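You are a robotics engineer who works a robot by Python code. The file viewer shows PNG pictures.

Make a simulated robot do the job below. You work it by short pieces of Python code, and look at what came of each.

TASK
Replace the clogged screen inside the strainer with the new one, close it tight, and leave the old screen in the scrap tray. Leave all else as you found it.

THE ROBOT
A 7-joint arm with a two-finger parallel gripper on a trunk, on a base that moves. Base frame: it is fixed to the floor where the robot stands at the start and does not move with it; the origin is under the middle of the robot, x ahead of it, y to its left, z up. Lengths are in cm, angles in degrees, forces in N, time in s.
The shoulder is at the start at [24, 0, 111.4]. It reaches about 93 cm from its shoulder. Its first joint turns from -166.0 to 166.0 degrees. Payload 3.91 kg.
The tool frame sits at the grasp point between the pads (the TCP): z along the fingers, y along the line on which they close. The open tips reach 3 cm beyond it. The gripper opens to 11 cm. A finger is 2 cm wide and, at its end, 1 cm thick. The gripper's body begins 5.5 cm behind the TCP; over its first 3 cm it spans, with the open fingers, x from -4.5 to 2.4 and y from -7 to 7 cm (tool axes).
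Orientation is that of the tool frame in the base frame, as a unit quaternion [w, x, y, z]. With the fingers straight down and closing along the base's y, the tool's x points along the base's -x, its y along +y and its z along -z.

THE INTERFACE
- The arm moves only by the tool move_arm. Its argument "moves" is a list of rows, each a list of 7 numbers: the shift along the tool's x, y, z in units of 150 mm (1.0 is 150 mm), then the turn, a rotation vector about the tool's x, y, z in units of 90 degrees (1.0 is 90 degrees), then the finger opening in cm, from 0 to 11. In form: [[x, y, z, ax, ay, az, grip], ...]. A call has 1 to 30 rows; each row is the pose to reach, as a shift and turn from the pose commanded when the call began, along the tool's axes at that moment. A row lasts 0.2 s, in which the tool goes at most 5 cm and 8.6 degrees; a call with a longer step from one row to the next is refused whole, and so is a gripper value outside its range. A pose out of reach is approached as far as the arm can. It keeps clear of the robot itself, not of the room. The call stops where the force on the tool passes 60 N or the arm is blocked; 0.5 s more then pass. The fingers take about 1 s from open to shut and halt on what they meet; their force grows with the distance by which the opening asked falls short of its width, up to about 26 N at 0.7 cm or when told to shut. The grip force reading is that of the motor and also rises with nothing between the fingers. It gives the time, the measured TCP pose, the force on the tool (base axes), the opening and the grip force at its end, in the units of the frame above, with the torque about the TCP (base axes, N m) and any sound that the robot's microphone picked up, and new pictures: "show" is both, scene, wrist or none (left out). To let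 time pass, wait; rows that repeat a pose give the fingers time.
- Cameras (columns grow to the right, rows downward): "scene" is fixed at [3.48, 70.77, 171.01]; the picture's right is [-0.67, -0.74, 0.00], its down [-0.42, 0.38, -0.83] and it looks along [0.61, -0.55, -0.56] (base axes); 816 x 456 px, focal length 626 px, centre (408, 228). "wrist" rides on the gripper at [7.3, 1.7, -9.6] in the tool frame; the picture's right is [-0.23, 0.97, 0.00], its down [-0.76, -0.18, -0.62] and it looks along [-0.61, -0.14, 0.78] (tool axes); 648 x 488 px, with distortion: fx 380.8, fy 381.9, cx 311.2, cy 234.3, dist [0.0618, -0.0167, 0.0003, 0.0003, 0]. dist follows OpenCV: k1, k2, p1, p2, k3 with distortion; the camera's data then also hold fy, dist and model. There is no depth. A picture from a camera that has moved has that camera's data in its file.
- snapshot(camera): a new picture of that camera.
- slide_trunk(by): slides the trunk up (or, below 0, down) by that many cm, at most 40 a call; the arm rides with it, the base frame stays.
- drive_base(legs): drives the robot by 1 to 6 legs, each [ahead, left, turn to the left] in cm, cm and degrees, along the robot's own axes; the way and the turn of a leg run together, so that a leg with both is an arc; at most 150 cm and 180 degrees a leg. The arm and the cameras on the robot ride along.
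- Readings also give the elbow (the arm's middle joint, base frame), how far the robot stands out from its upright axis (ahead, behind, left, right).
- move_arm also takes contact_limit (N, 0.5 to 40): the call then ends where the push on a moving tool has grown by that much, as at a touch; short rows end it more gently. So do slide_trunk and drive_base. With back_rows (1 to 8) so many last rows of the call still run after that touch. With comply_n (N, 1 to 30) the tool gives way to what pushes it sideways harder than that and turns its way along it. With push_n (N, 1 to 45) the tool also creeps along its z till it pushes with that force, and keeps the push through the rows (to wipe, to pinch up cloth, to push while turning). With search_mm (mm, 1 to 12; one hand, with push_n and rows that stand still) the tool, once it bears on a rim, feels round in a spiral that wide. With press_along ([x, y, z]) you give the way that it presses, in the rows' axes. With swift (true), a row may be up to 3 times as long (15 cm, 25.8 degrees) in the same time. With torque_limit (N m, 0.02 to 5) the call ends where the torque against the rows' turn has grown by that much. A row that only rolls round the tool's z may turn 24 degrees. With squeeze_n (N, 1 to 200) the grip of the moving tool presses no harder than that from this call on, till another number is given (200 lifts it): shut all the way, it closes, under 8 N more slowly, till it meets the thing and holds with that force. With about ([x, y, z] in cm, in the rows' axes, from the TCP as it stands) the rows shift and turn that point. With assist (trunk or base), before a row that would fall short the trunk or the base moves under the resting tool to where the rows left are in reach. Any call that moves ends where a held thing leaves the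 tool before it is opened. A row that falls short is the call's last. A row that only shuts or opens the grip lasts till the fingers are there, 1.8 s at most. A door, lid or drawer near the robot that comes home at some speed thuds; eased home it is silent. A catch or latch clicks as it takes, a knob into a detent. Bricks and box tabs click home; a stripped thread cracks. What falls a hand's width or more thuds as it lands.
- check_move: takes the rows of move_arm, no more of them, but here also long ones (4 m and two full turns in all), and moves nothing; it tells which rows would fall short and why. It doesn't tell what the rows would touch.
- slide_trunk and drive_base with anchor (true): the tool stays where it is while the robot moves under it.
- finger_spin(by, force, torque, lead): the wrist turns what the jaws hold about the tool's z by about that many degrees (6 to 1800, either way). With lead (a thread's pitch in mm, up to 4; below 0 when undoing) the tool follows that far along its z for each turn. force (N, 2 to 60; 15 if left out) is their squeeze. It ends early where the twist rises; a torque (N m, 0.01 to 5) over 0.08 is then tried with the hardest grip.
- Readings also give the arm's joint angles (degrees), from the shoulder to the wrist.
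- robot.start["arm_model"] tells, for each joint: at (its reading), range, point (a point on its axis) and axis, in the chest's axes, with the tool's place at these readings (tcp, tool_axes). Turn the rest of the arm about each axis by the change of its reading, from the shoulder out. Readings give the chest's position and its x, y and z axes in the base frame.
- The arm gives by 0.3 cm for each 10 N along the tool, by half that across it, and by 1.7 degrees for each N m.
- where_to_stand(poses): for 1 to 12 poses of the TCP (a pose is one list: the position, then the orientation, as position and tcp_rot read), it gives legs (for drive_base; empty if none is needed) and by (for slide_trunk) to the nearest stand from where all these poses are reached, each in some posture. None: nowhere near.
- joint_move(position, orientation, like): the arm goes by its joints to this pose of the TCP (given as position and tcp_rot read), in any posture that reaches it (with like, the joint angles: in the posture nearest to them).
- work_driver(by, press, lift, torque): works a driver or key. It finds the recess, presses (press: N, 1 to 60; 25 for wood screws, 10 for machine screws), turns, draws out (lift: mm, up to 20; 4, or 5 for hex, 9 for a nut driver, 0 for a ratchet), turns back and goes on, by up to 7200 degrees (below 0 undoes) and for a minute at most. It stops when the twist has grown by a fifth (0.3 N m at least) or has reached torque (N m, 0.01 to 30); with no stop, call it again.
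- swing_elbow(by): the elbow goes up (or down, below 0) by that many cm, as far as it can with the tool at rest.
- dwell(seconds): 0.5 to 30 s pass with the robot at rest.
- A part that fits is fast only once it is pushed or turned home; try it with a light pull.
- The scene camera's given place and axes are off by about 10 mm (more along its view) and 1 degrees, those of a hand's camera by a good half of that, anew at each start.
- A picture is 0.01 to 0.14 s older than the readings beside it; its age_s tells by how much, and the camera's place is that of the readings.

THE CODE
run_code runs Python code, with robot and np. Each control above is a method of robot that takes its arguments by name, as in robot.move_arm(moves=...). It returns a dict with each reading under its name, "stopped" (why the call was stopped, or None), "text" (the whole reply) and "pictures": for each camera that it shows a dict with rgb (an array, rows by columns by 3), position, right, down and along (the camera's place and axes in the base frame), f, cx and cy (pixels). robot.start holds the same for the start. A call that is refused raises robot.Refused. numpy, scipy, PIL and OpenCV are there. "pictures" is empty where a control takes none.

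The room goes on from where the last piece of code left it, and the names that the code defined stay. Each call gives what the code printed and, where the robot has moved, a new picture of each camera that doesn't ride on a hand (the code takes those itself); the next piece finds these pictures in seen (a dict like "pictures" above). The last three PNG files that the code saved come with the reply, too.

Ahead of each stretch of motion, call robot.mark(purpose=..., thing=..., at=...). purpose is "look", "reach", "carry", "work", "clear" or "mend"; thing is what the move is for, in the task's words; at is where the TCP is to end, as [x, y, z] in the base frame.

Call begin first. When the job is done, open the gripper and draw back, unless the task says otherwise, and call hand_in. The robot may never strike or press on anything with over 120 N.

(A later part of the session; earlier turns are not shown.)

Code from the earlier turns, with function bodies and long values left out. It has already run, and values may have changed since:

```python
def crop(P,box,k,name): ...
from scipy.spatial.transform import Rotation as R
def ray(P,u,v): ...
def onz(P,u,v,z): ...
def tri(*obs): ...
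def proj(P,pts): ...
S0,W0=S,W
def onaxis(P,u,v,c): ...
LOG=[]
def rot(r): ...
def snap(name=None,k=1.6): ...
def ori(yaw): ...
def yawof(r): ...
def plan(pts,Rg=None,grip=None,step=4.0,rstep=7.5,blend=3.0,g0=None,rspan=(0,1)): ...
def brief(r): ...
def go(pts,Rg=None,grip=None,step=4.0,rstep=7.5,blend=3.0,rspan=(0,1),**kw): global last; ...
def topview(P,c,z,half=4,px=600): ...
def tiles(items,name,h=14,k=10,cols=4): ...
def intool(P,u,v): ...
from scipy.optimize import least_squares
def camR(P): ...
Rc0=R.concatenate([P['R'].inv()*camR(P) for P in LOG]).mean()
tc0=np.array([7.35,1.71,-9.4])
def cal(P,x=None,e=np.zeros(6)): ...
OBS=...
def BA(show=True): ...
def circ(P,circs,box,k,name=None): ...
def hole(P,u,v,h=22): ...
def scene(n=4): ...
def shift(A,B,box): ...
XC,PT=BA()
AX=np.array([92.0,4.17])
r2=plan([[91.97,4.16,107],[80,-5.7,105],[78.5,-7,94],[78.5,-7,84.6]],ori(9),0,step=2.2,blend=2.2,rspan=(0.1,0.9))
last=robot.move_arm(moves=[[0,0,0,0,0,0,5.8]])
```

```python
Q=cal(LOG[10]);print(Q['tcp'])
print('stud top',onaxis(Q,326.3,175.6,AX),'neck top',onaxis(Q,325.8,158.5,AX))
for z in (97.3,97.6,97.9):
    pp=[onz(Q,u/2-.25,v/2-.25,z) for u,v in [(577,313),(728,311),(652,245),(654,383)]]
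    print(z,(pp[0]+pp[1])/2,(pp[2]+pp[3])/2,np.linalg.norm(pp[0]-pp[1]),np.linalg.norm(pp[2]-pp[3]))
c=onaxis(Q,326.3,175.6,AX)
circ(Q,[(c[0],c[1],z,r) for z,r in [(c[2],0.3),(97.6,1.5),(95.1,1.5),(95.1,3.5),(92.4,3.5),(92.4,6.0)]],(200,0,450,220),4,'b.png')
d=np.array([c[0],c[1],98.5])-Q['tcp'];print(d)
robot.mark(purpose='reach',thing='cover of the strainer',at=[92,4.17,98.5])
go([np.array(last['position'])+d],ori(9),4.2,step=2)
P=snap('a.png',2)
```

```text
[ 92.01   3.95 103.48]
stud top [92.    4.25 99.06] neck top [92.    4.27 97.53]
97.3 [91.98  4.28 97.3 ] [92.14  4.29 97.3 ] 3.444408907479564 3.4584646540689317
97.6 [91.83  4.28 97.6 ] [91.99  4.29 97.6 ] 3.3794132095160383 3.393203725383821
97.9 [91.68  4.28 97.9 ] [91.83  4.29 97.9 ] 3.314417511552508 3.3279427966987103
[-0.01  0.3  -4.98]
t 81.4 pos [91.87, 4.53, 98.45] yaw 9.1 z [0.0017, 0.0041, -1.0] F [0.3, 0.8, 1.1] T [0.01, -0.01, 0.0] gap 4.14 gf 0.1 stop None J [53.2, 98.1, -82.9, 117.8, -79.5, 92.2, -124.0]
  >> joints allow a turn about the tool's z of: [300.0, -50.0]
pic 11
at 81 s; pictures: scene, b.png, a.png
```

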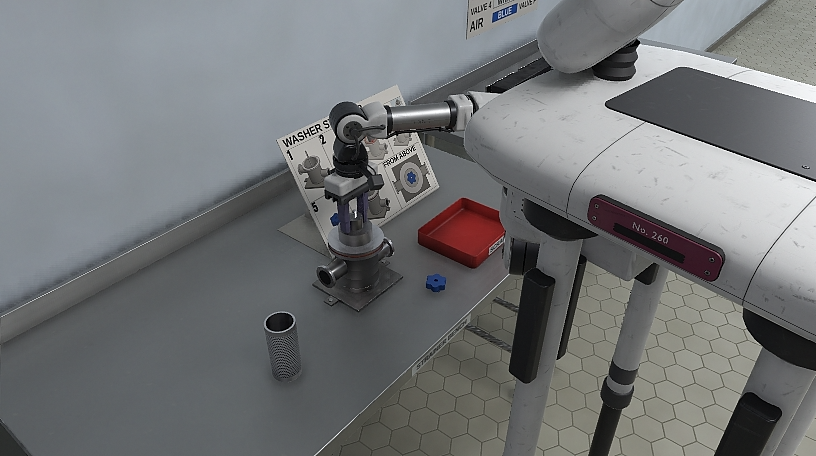

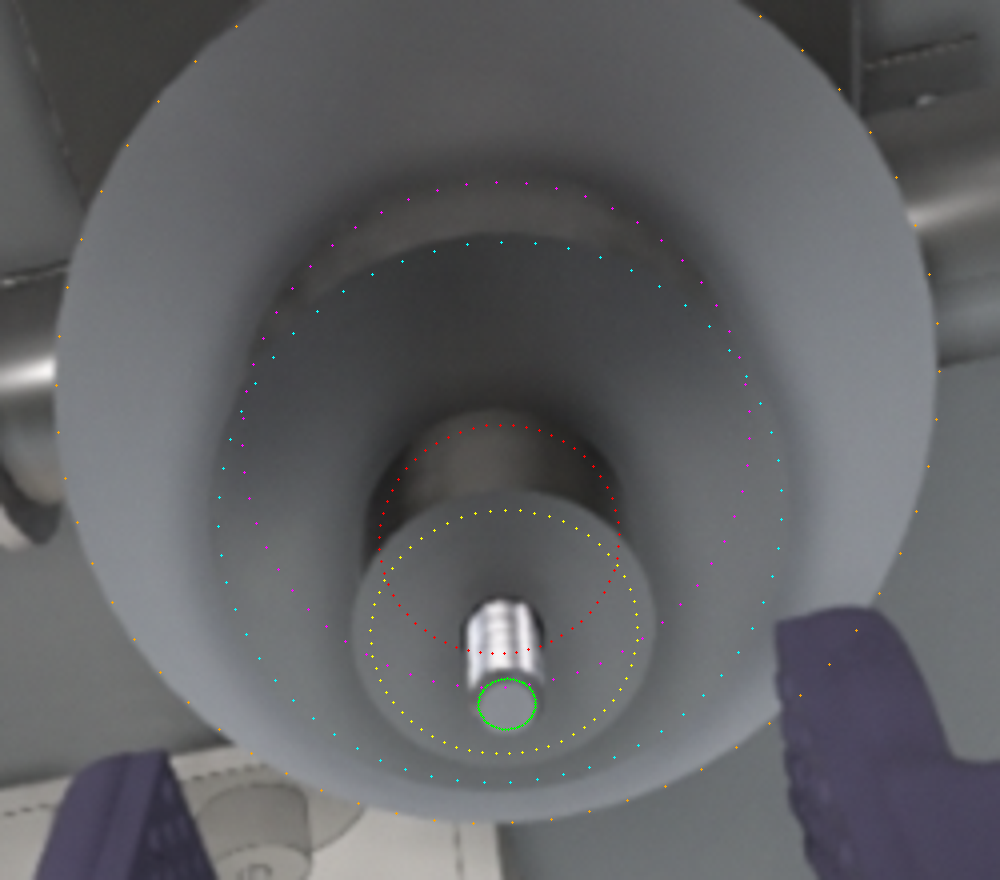

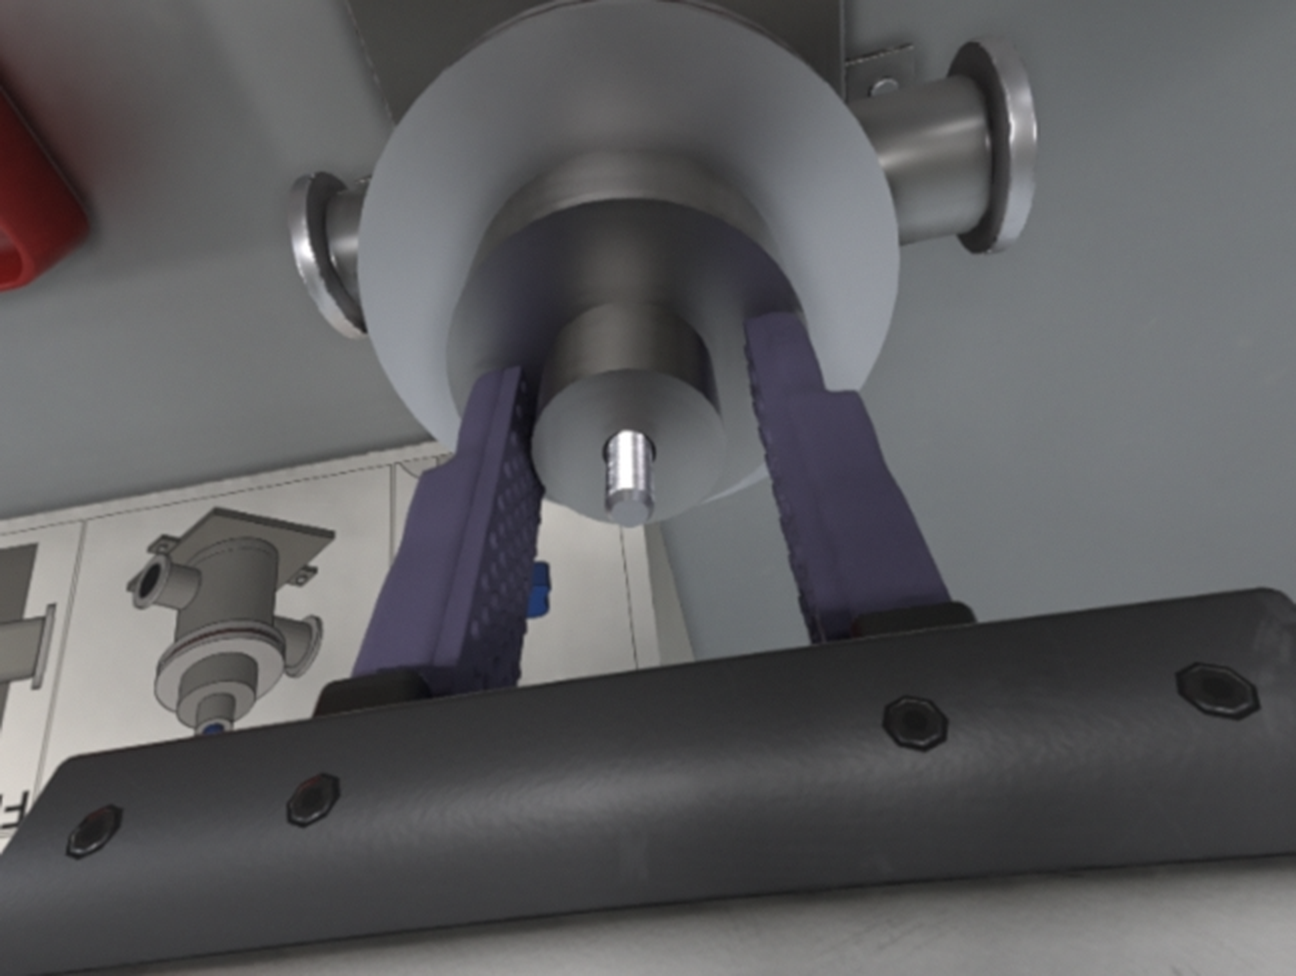

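```python
Q=cal(LOG[11]);print(Q['tcp'])
a=onz(Q,314.3,255.6,99.06);b=onz(Q,314.3,223.5,97.5);print(a,b)
d=(a+b)/2-Q['tcp'];d[2]=0;print(d)
dt=rot(last).inv().apply(d)/15
robot.mark(purpose='reach',thing='cover of the strainer',at=[92,4.2,98.5])
last=robot.move_arm(moves=[[*dt,0,0,0,0]]*4);brief(last)
P=snap('a.png',2)
```

```text
[91.93  4.49 98.5 ]
[91.96  4.28 99.06] [91.84  4.29 97.5 ]
[-0.03 -0.21  0.  ]
t 82.5 pos [92.05, 4.17, 98.49] yaw 9.2 z [0.0015, 0.0061, -1.0] F [0.1, 2.0, -0.1] T [0.04, -0.02, 0.01] gap 3.37 gf 26.5 stop None J [53.6, 98.0, -82.8, 117.8, -79.5, 92.3, -124.5]
  >> mean force: [-0.35, 1.48, 0.41]
  >> joints allow a turn about the tool's z of: [300.0, -50.0]
pic 12
at 83 s; pictures: scene, a.png
```

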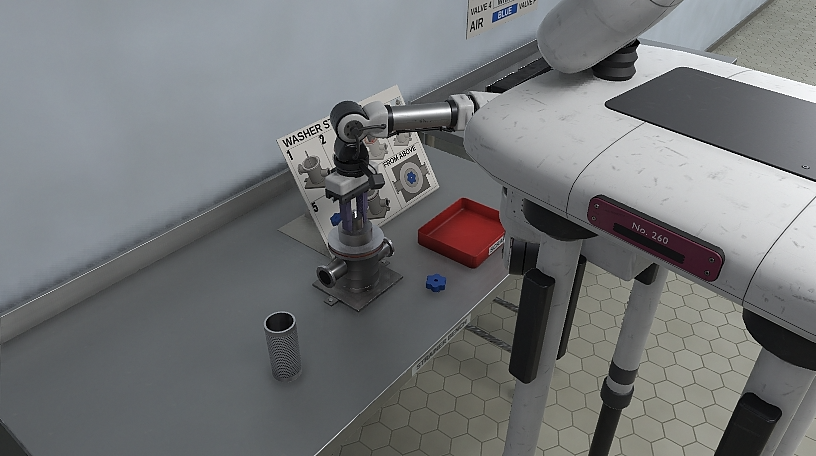

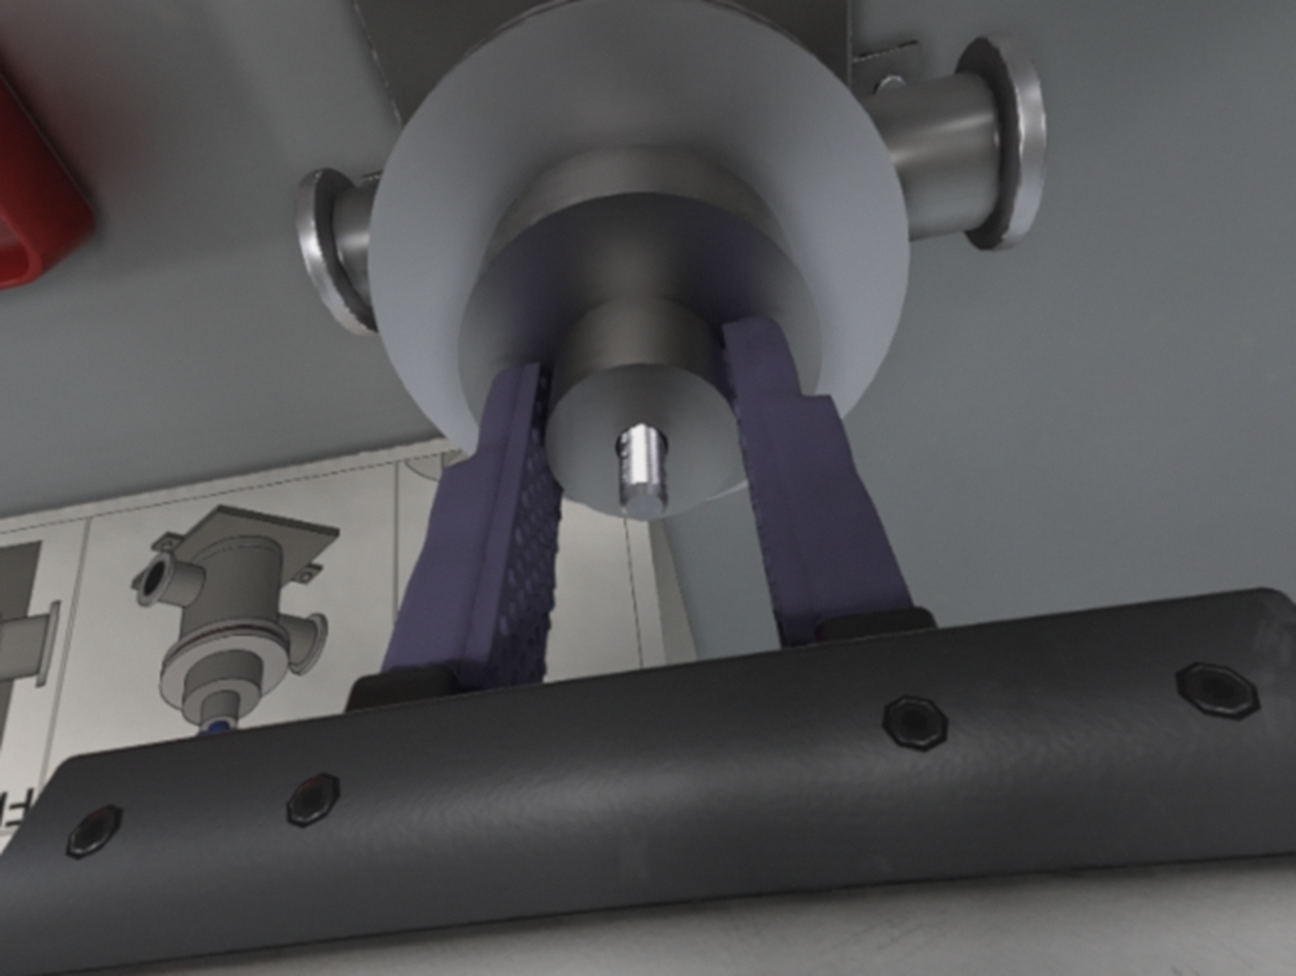

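```python
def rel(d,grip,Rg=None,**kw): return go([np.array(last['position'])+d],Rg,grip,**kw)
robot.mark(purpose='carry',thing='cover of the strainer',at=[92,4.2,108.5])
rel([0,0,5],0,step=0.9)
P=snap('a.png',1.5);Sa=scene(1)
if last['stopped'] is None and np.linalg.norm(last['force'])<18:
    rel([0,0,5],0,step=1.7)
    P=snap('b.png',1.5)
Sb=scene(1)
tiles([(Sa,355,235),(Sb,355,235)],'c.png',h=70,k=4,cols=2)
```

```text
t 84.2 pos [92.25, 4.19, 103.47] yaw 9.1 z [0.0017, 0.0041, -1.0] F [0.2, -0.6, -6.5] T [0.04, 0.01, 0.03] gap 3.37 gf 25.6 stop None J [53.1, 101.4, -77.5, 115.3, -74.2, 95.9, -125.1]
  >> joints allow a turn about the tool's z of: [300.0, -50.0]
pic 13
t 85.4 pos [92.1, 4.32, 108.42] yaw 9.1 z [0.0017, 0.0041, -1.0] F [0.2, 0.1, -6.2] T [-0.01, 0.01, 0.0] gap 3.37 gf 26.3 stop None J [52.6, 104.8, -72.5, 112.1, -69.4, 99.7, -125.8]
  >> joints allow a turn about the tool's z of: [300.0, -50.0]
pic 14
at 85 s; pictures: scene, a.png, b.png, c.png
```

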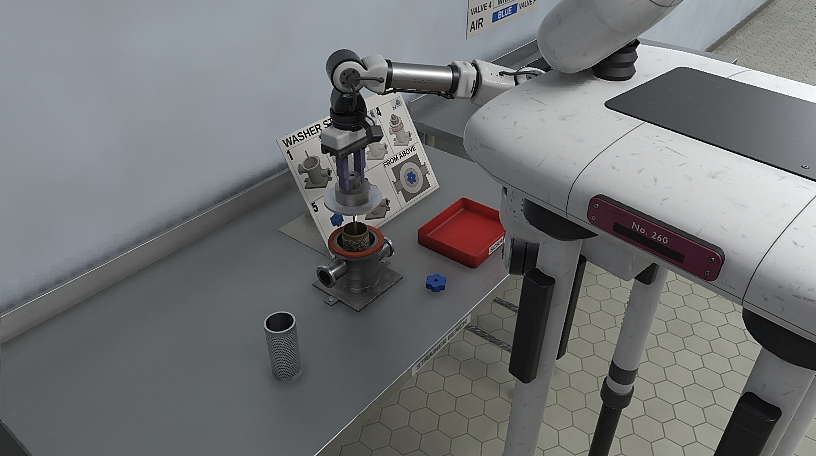

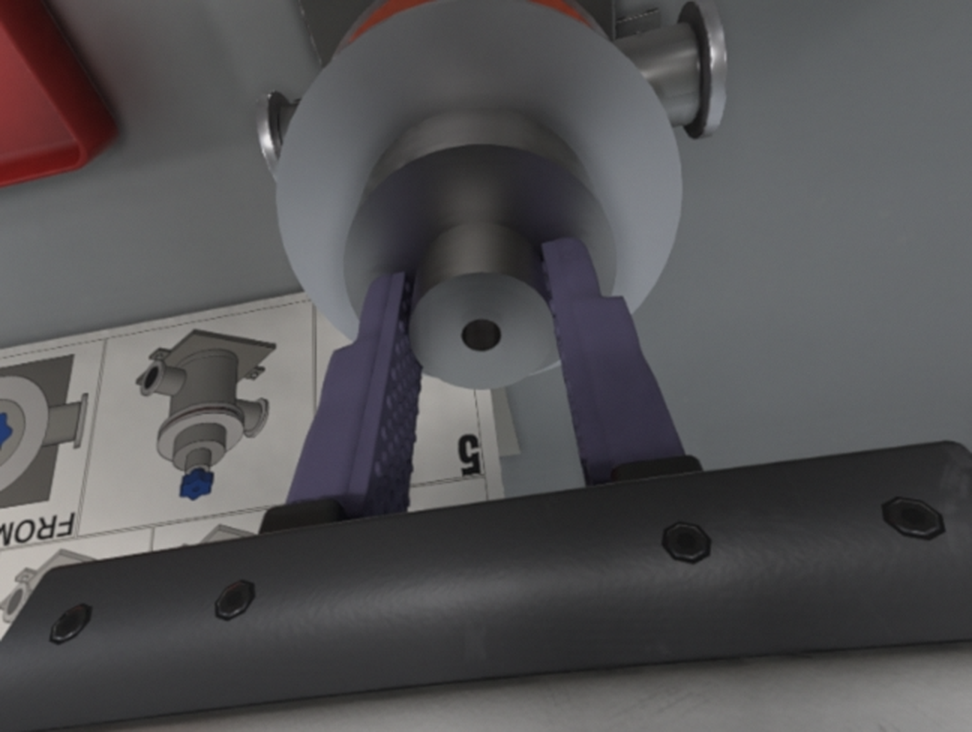

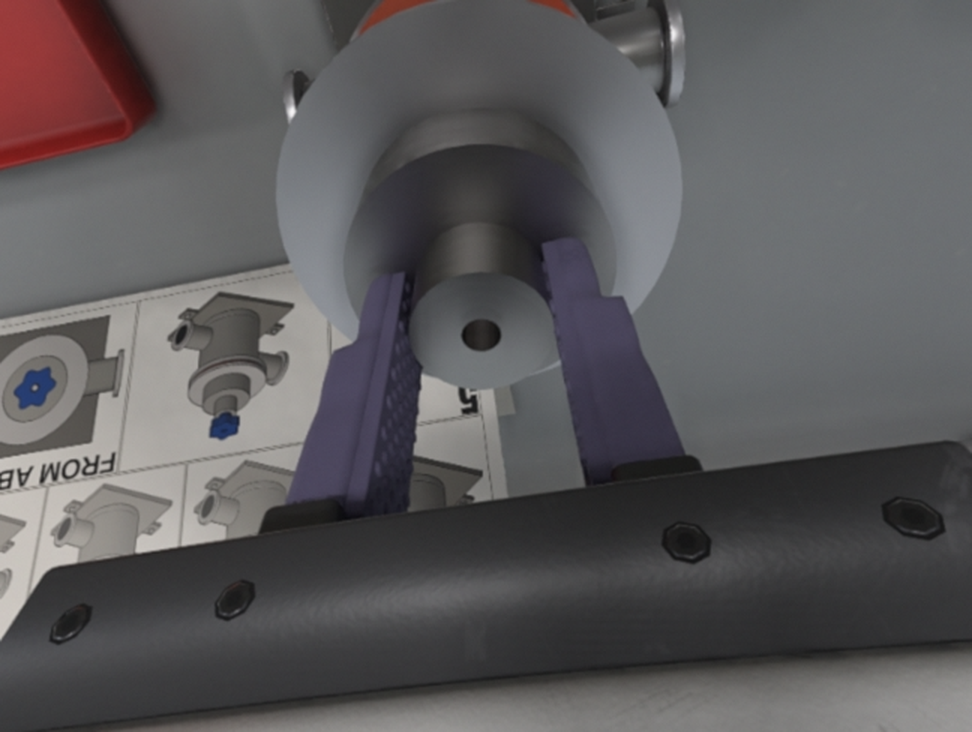

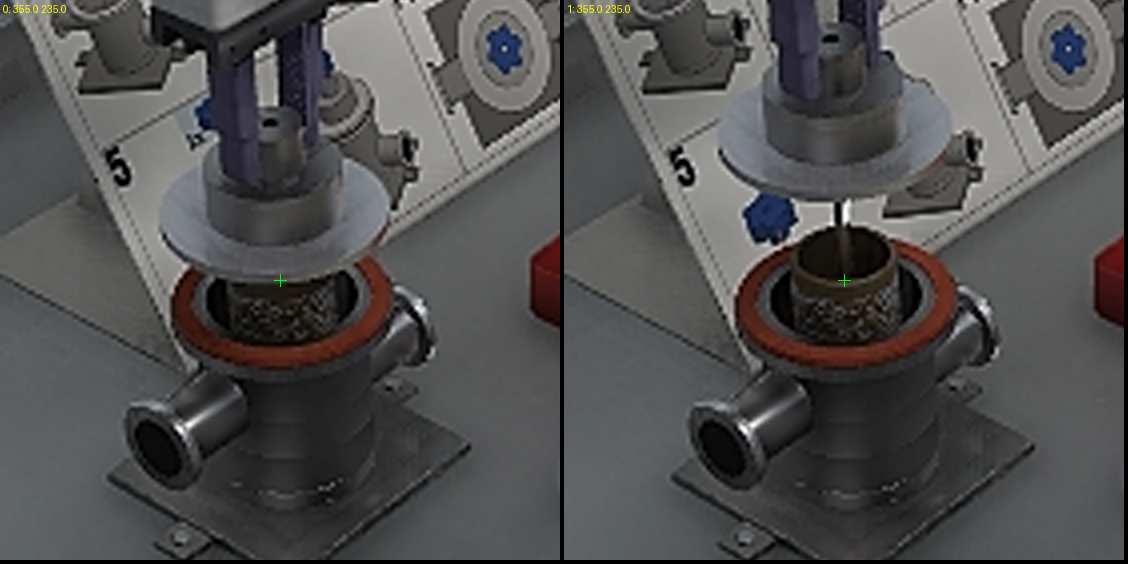

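```python
Q0=cal(W0);print('edge',onz(Q0,730/1.5,178/1.5,80),onz(Q0,970/1.5,104/1.5,80))
robot.mark(purpose='carry',thing='cover of the strainer',at=[76.5,15,86.7])
go([[78,14,108.4],[76.5,15,98],[76.5,15,88.4]],ori(9),0,step=2.5,blend=4.5)
P=snap('a.png',1.5)
if last['stopped'] is None:
    rel([0,0,-2.8],0,step=0.3,contact_limit=5)
    P=snap('b.png',1.5)
```

```text
edge [65.12 11.87 80.  ] [63.5  27.29 80.  ]
t 89.0 pos [76.42, 14.8, 88.37] yaw 8.9 z [-0.0038, -0.0023, -1.0] F [-0.1, 0.5, -6.6] T [0.01, 0.01, 0.04] gap 3.37 gf 26.5 stop None J [39.1, 101.2, -99.1, 140.6, -89.7, 75.7, -88.8]
  >> joints allow a turn about the tool's z of: [260.0, -80.0]
pic 15
t 91.2 pos [76.59, 14.89, 86.91] yaw 8.9 z [-0.0018, -0.0021, -1.0] F [-0.1, -1.2, 0.6] T [0.03, 0.02, -0.01] gap 3.37 gf 26.5 stop stopped in row 8: the force on the tool changed by as much as was asked; the commanded pose now lies on the row's line, as far along as the tool got J [38.6, 100.1, -101.7, 140.4, -92.3, 74.8, -88.3]
  >> joints allow a turn about the tool's z of: [260.0, -80.0]
  >> stopped in row 8: the force on the tool changed by as much as was asked; the commanded pose now lies on the row's line, as far along as the tool got
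pic 16
at 91 s; pictures: scene, a.png, b.png
```

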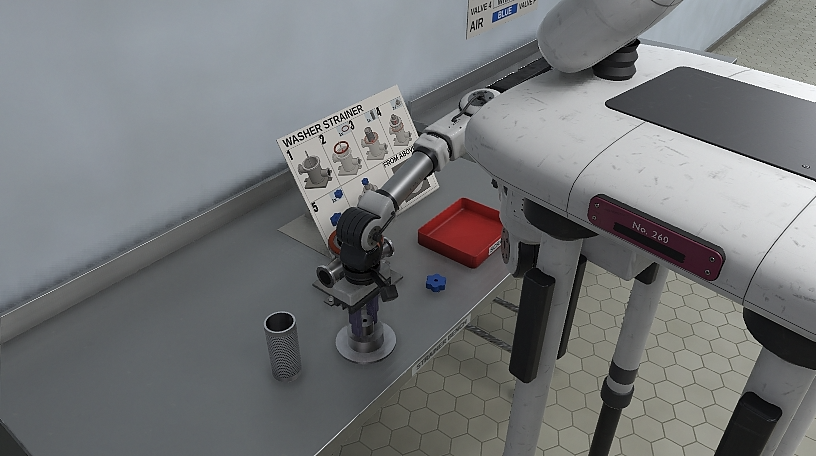

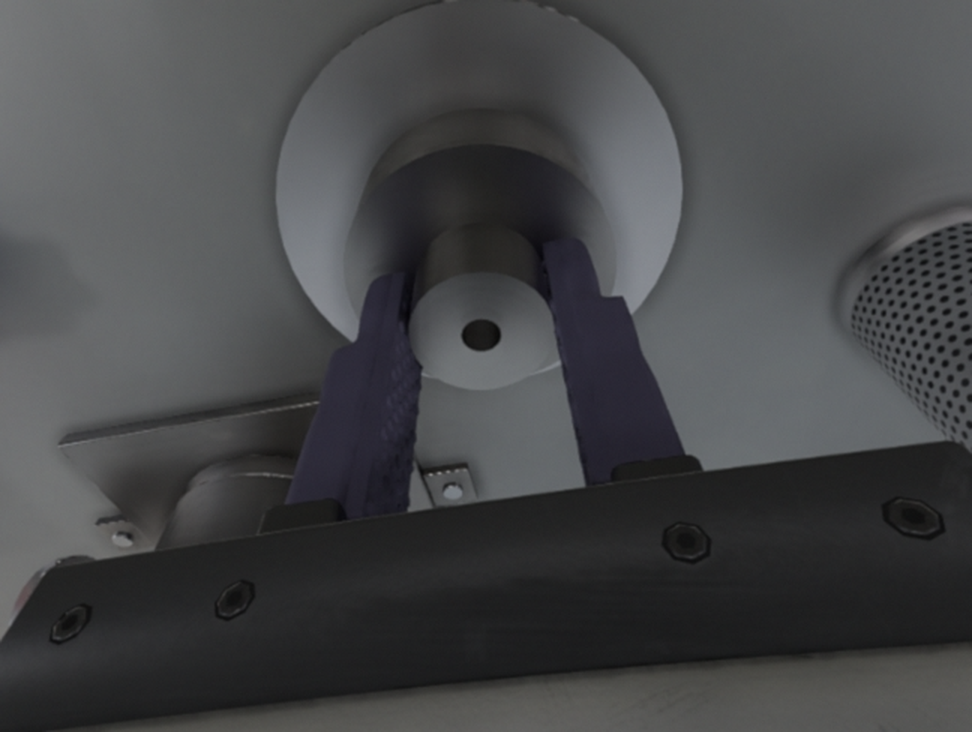

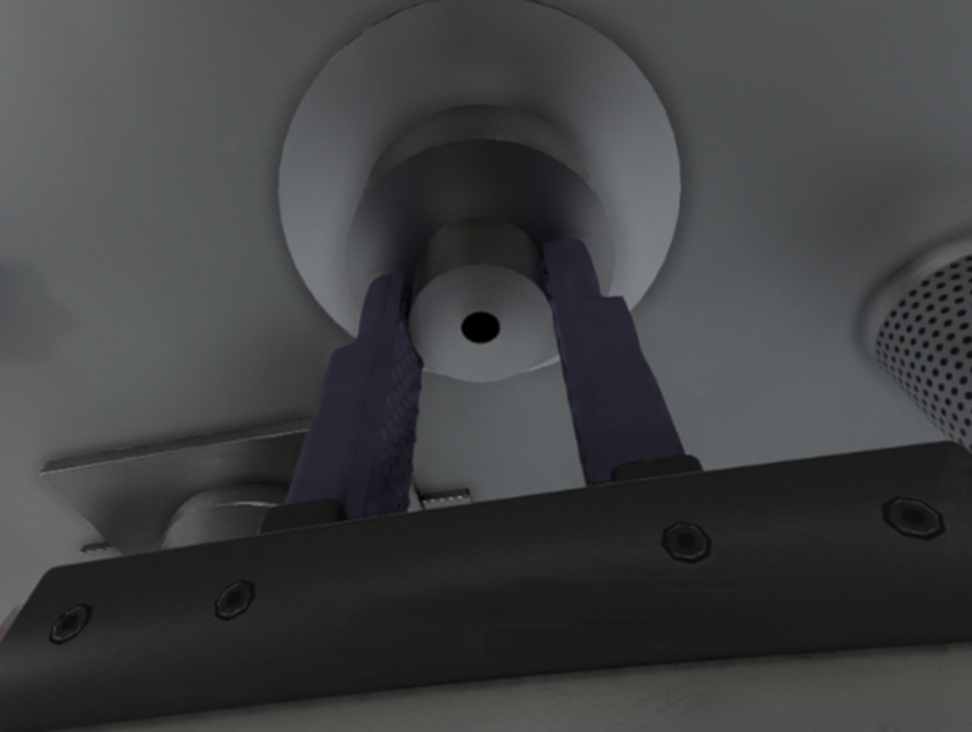

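```python
print(last['elbow'])
CV=cal(LOG[16])['tcp'];print(CV)
robot.mark(purpose='clear',thing='cover of the strainer',at=[76.55,14.9,86.9])
last=robot.move_arm(moves=[[0,0,0,0,0,0,7.3]]);brief(last)
P=snap('b.png',1.5)
robot.mark(purpose='reach',thing='clogged screen',at=[92,4.2,95.4])
go([[76.55,14.9,96],[80,12.5,105],[92,4.2,105.5],[92,4.2,101.5]],ori(9),7.3,step=3.5,blend=4)
P=snap('a.png',2);S3=scene(1);crop(S3,(240,170,480,400),4,'c.png')
```

```text
[79.7, -20.02, 117.02]
[76.51 14.84 86.95]
t 92.5 pos [76.6, 14.89, 86.9] yaw 8.9 z [-0.0018, -0.0021, -1.0] F [-0.6, 0.2, -0.4] T [0.0, 0.0, 0.0] gap 7.3 gf 0.1 stop None J [38.6, 100.2, -101.7, 140.4, -92.3, 74.8, -88.4]
  >> mean force: [0.33, -0.3, 1.35]
  >> joints allow a turn about the tool's z of: [260.0, -80.0]
pic 17
t 95.3 pos [91.89, 4.15, 101.22] yaw 9.1 z [-0.0038, -0.0023, -1.0] F [0.5, -0.3, -0.4] T [0.01, 0.01, 0.05] gap 7.3 gf 0.1 stop None J [53.6, 101.9, -81.0, 116.8, -75.2, 92.6, -125.0]
  >> joints allow a turn about the tool's z of: [300.0, -50.0]
pic 18
at 95 s; pictures: scene, b.png, a.png, c.png
```

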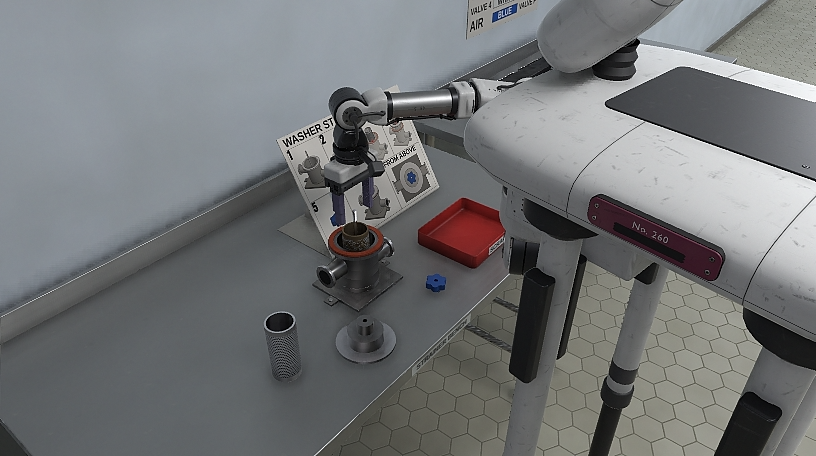

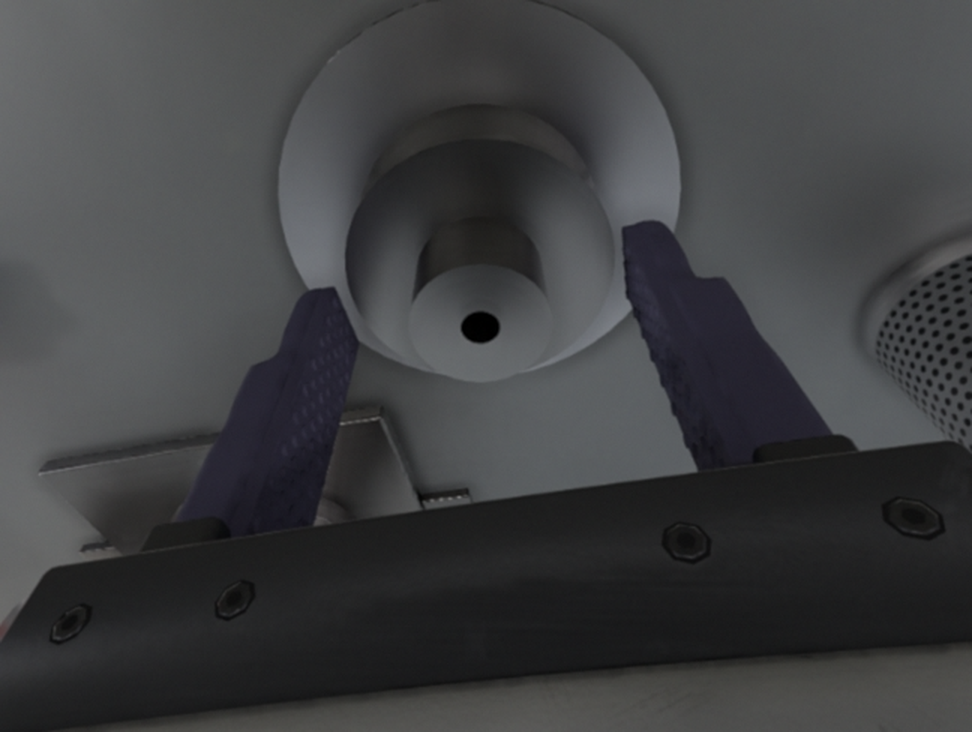

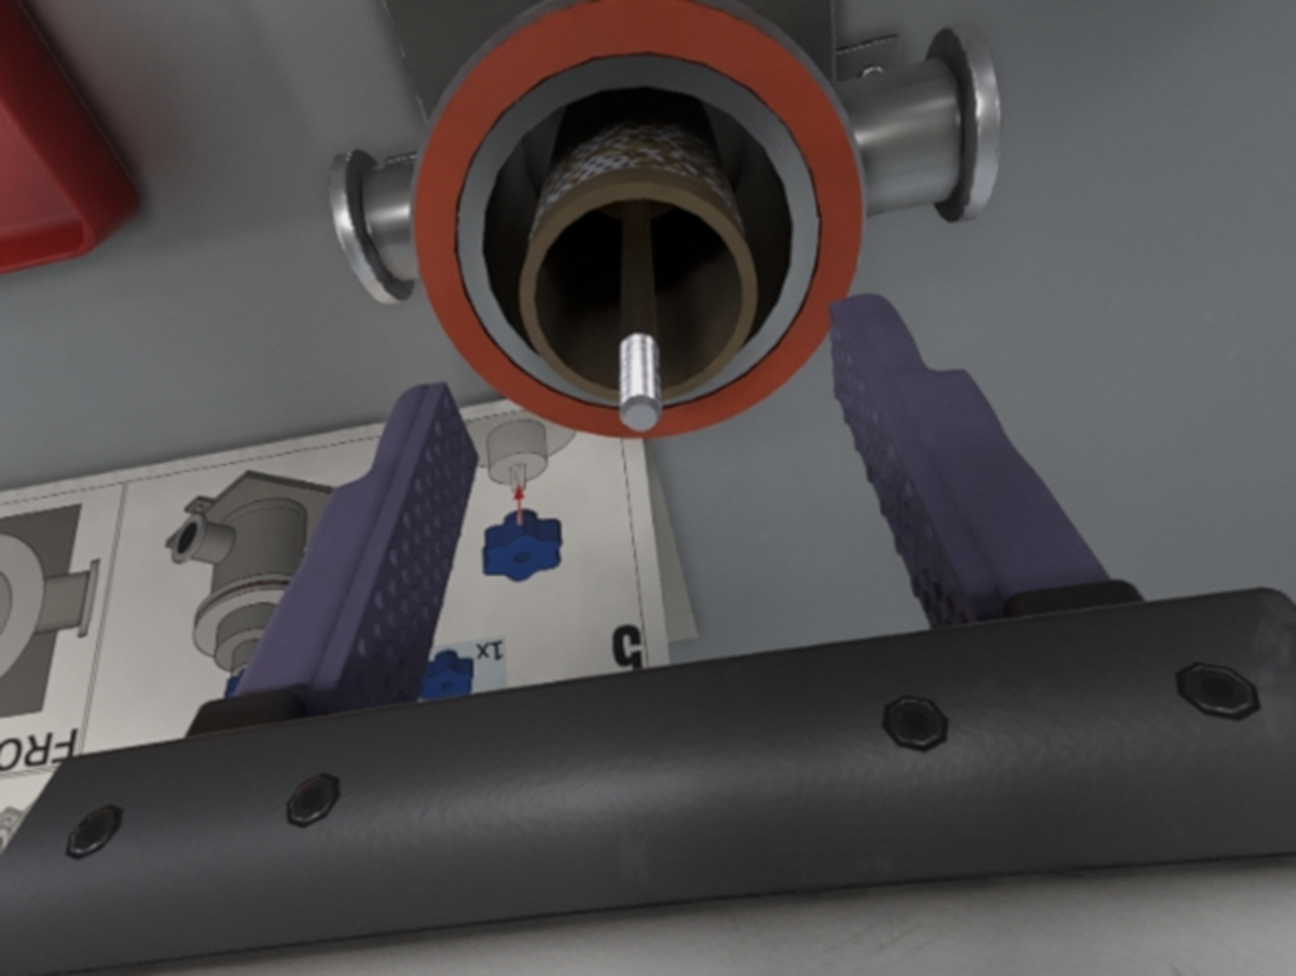

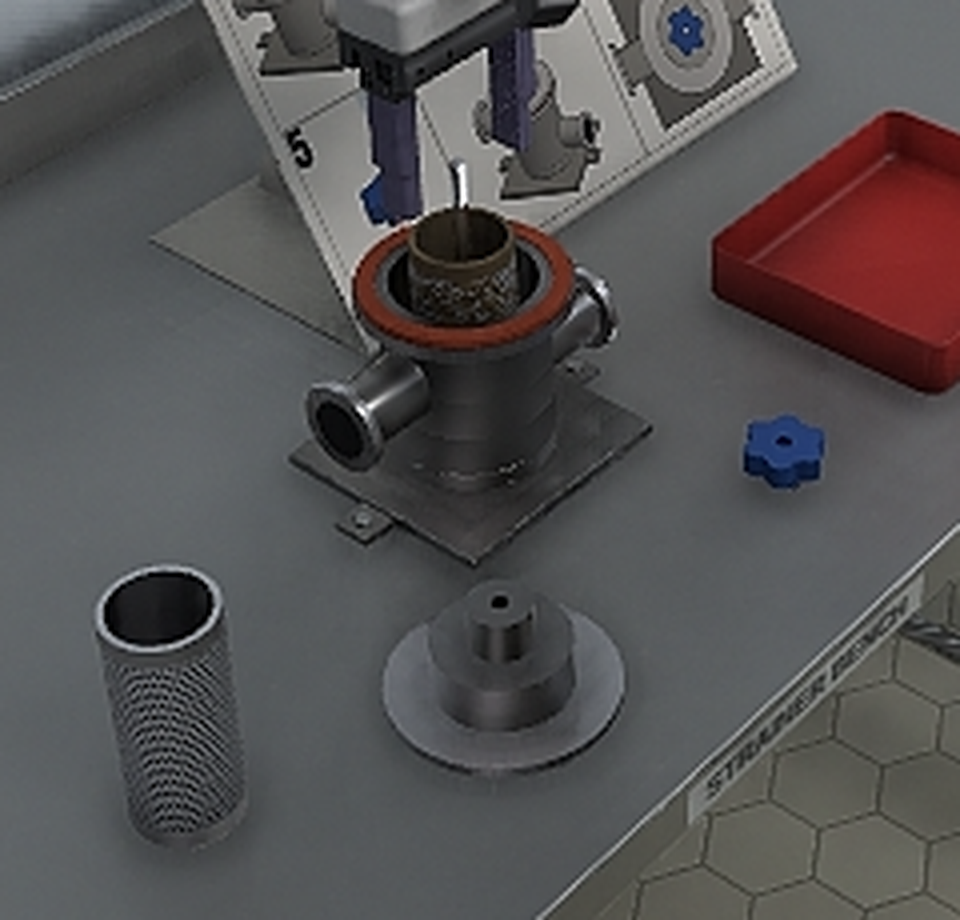

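```python
Q=cal(LOG[18]);print(Q['tcp'])
st=onz(Q,320.2,206.1,99.06);print('stud',st)
def fitcirc(Q,uvs,z):
    p=np.array([onz(Q,u,v,z)[:2] for u,v in uvs]);A=np.c_[2*p,np.ones(len(p))];s=np.linalg.lstsq(A,(p**2).sum(1),rcond=None)[0]
    return np.array([s[0],s[1],z,np.sqrt(s[2]+s[0]**2+s[1]**2)])
h2=lambda L:[(u/2-.25,v/2-.25) for u,v in L]
for z in (93.8,94.1,94.4): print('screen',fitcirc(Q,h2([(520,290),(757,287),(638,182),(560,370),(720,370)]),z))
for z in (91.5,91.8): print('gasket',fitcirc(Q,h2([(414,220),(863,215),(640,438),(480,378)]),z))
circ(Q,[(st[0],st[1],z,r) for z,r in [(94.2,2.8),(94.2,2.5),(91.8,5.9),(91.8,4.7),(91.4,4.1)]],(200,0,450,230),4,'b.png')
known=[((354,206),[92,4.18,100.07]),((358.75,310.5),[84.15,10.35,80.6]),((402.8,276.8),[86.25,-4.19,80.6]),((240+783.5/4-.5,170+441/4-.5),[78.43,-6.92,82.57]),((240+499/4-.5,170+603/4-.5),[76.5,14.85,85.7]),((337,218.5),PT['ck'])]
def scal(P,x):
    Q=dict(P);M=(R.from_rotvec(x[3:],degrees=True)*camR(S0)).as_matrix();Q['right'],Q['down'],Q['along']=M.T;Q['position']=S0['position']+x[:3];return Q
s=least_squares(lambda x:np.r_[x[:3]/1.2,x[3:]/1,np.concatenate([(proj(scal(S0,x),p)[0]-uv)/0.6 for uv,p in known])],np.zeros(6));XS=s.x;print(XS,s.fun[6:])
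SC=scal(S3,XS)
for z in (92,92.5,93): print('new top',onz(SC,240+160/4-.5,170+608/4-.5,z))
for u,v in [(672,205),(853,68),(1072,152),(900,310)]: print('tray',onz(SC,250+u/4,180+v/4,83.8))
print('base by wrist',fitcirc(cal(LOG[15]),[(u/1.5,v/1.5) for u,v in [(843,300),(850,270),(880,238),(920,217),(965,208)]],80.2))
nt=onz(SC,240+160/4-.5,170+608/4-.5,92.8)
circ(SC,[(nt[0],nt[1],92.8,2.8),(nt[0],nt[1],80,2.8),(92,4.18,94.2,2.8)],(250,200,400,390),5,'c.png')
```

```text
[ 91.85   4.18 101.26]
stud [91.85  4.19 99.06]
screen [92.14  4.16 93.8   2.85]
screen [91.99  4.17 94.1   2.8 ]
screen [91.85  4.18 94.4   2.75]
gasket [92.06  4.12 91.5   5.86]
gasket [91.93  4.12 91.8   5.77]
[ 0.17 -0.61 -1.25 -0.1   0.02 -0.47] [ 0.11  1.59 -0.2  -1.12  0.16 -1.05  0.94  1.06 -0.26 -0.34 -0.75 -0.13]
new top [81.04 30.51 92.  ]
new top [80.55 30.76 92.5 ]
new top [80.05 31.02 93.  ]
tray [ 93.64 -15.8   83.8 ]
tray [ 97.14 -35.41  83.8 ]
tray [ 81.07 -38.19  83.8 ]
tray [ 77.24 -18.18  83.8 ]
base by wrist [80.07 29.98 80.2   2.43]
at 95 s; pictures: b.png, c.png
```

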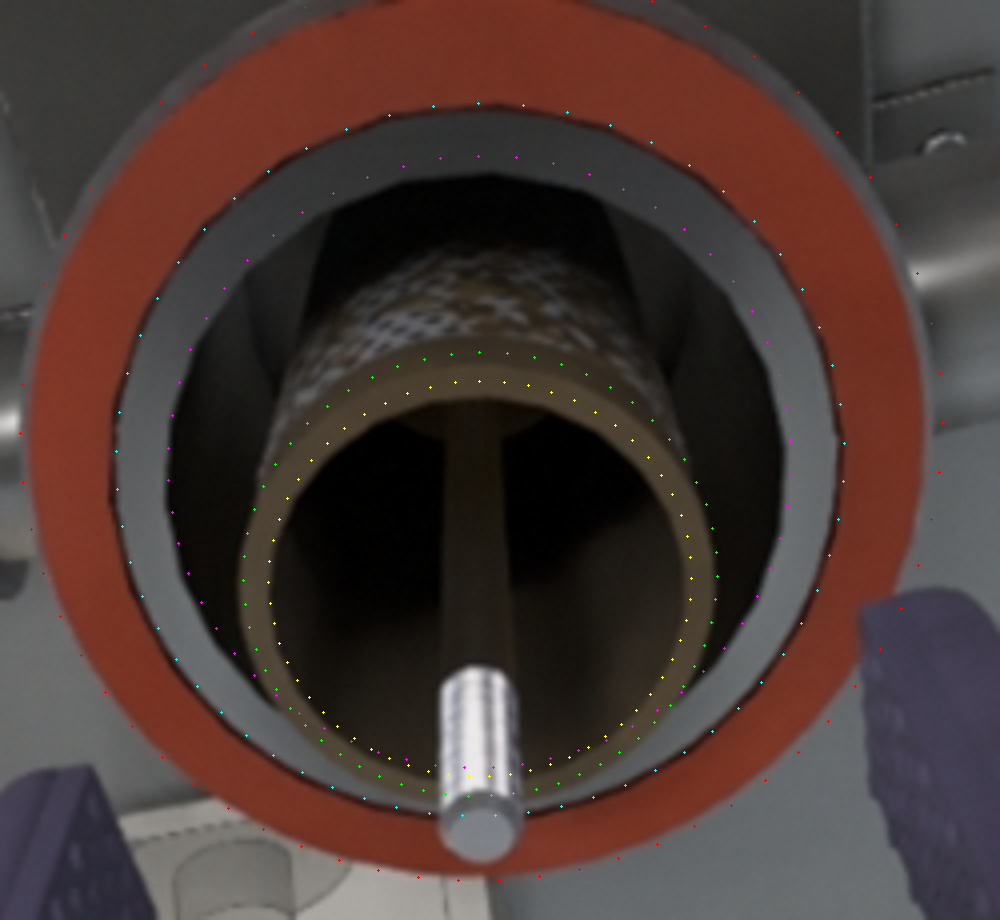

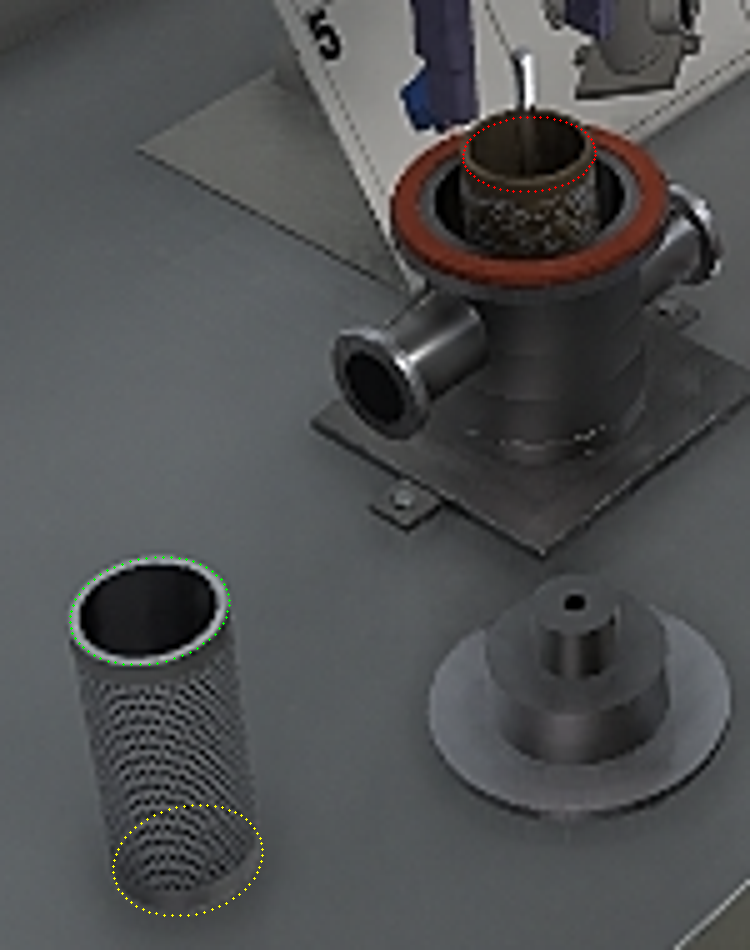

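```python
robot.mark(purpose='reach',thing='clogged screen',at=[91.9,4.2,95.45])
d=np.array([st[0],st[1],95.45])-Q['tcp']
rel(d,7.3,ori(9),step=2)
P=snap('b.png',1.5)
Qg=cal(P);print(Qg['tcp'])
if last['stopped'] is None and np.linalg.norm(last['force'])<4:
    last=robot.move_arm(moves=[[0,0,0,0,0,0,0]]);brief(last)
    P=snap('a.png',1.5)
print(robot.check_move(moves=plan([[92,4.2,116],[87.3,-26.9,116],[87.3,-26.9,94]],ori(9),0))['text'])
```

```text
t 96.5 pos [91.84, 4.43, 95.45] yaw 8.9 z [0.0083, -0.0034, -1.0] F [0.1, -0.5, 0.1] T [0.02, 0.01, -0.01] gap 7.3 gf 0.0 stop None J [53.4, 98.2, -87.5, 119.3, -82.2, 88.0, -123.5]
  >> joints allow a turn about the tool's z of: [300.0, -50.0]
pic 19
[91.87  4.45 95.45]
t 97.7 pos [91.83, 4.4, 95.43] yaw 8.9 z [0.0081, -0.0014, -1.0] F [0.7, -0.3, 0.6] T [0.01, 0.02, -0.01] gap 5.54 gf 25.6 stop None J [53.5, 98.1, -87.5, 119.3, -82.2, 88.0, -123.5]
  >> mean force: [0.01, -0.1, -0.2]
  >> joints allow a turn about the tool's z of: [300.0, -50.0]
pic 20
every row is in reach
at 98 s; pictures: scene, b.png, a.png
```

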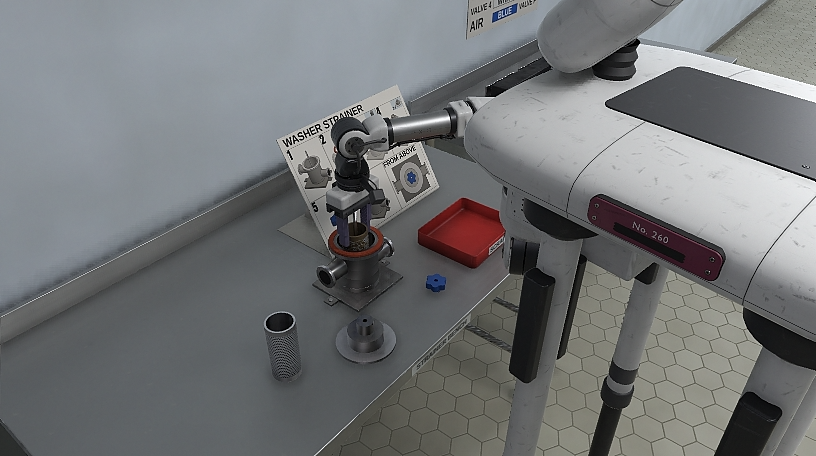

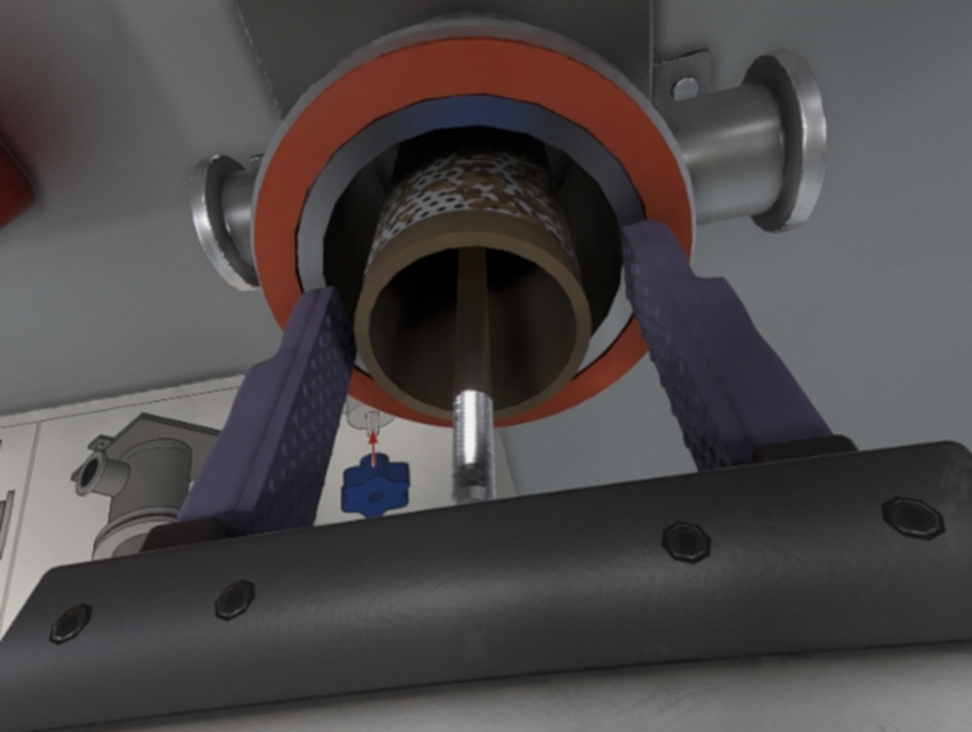

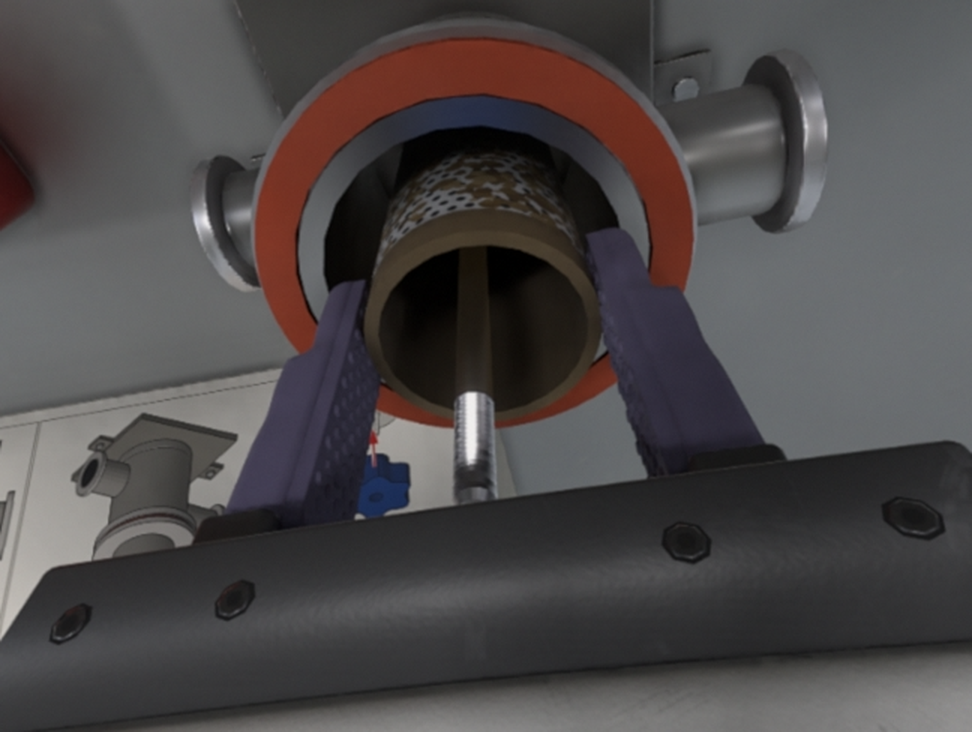

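```python
robot.mark(purpose='carry',thing='clogged screen',at=[92,4.25,116])
go([[91.95,4.3,116]],None,0,step=1.8)
P=snap('a.png',1.5);S4=scene(1);crop(S4,(280,90,440,320),4,'c.png')
```

```text
t 100.7 pos [92.3, 3.93, 116.22] yaw 8.9 z [0.0081, -0.0014, -1.0] F [-0.2, -0.6, -1.2] T [0.0, 0.0, -0.01] gap 5.54 gf 25.7 stop None J [52.5, 112.4, -67.6, 104.8, -62.3, 103.8, -129.1]
  >> joints allow a turn about the tool's z of: [300.0, -40.0]
pic 21
at 101 s; pictures: scene, a.png, c.png
```

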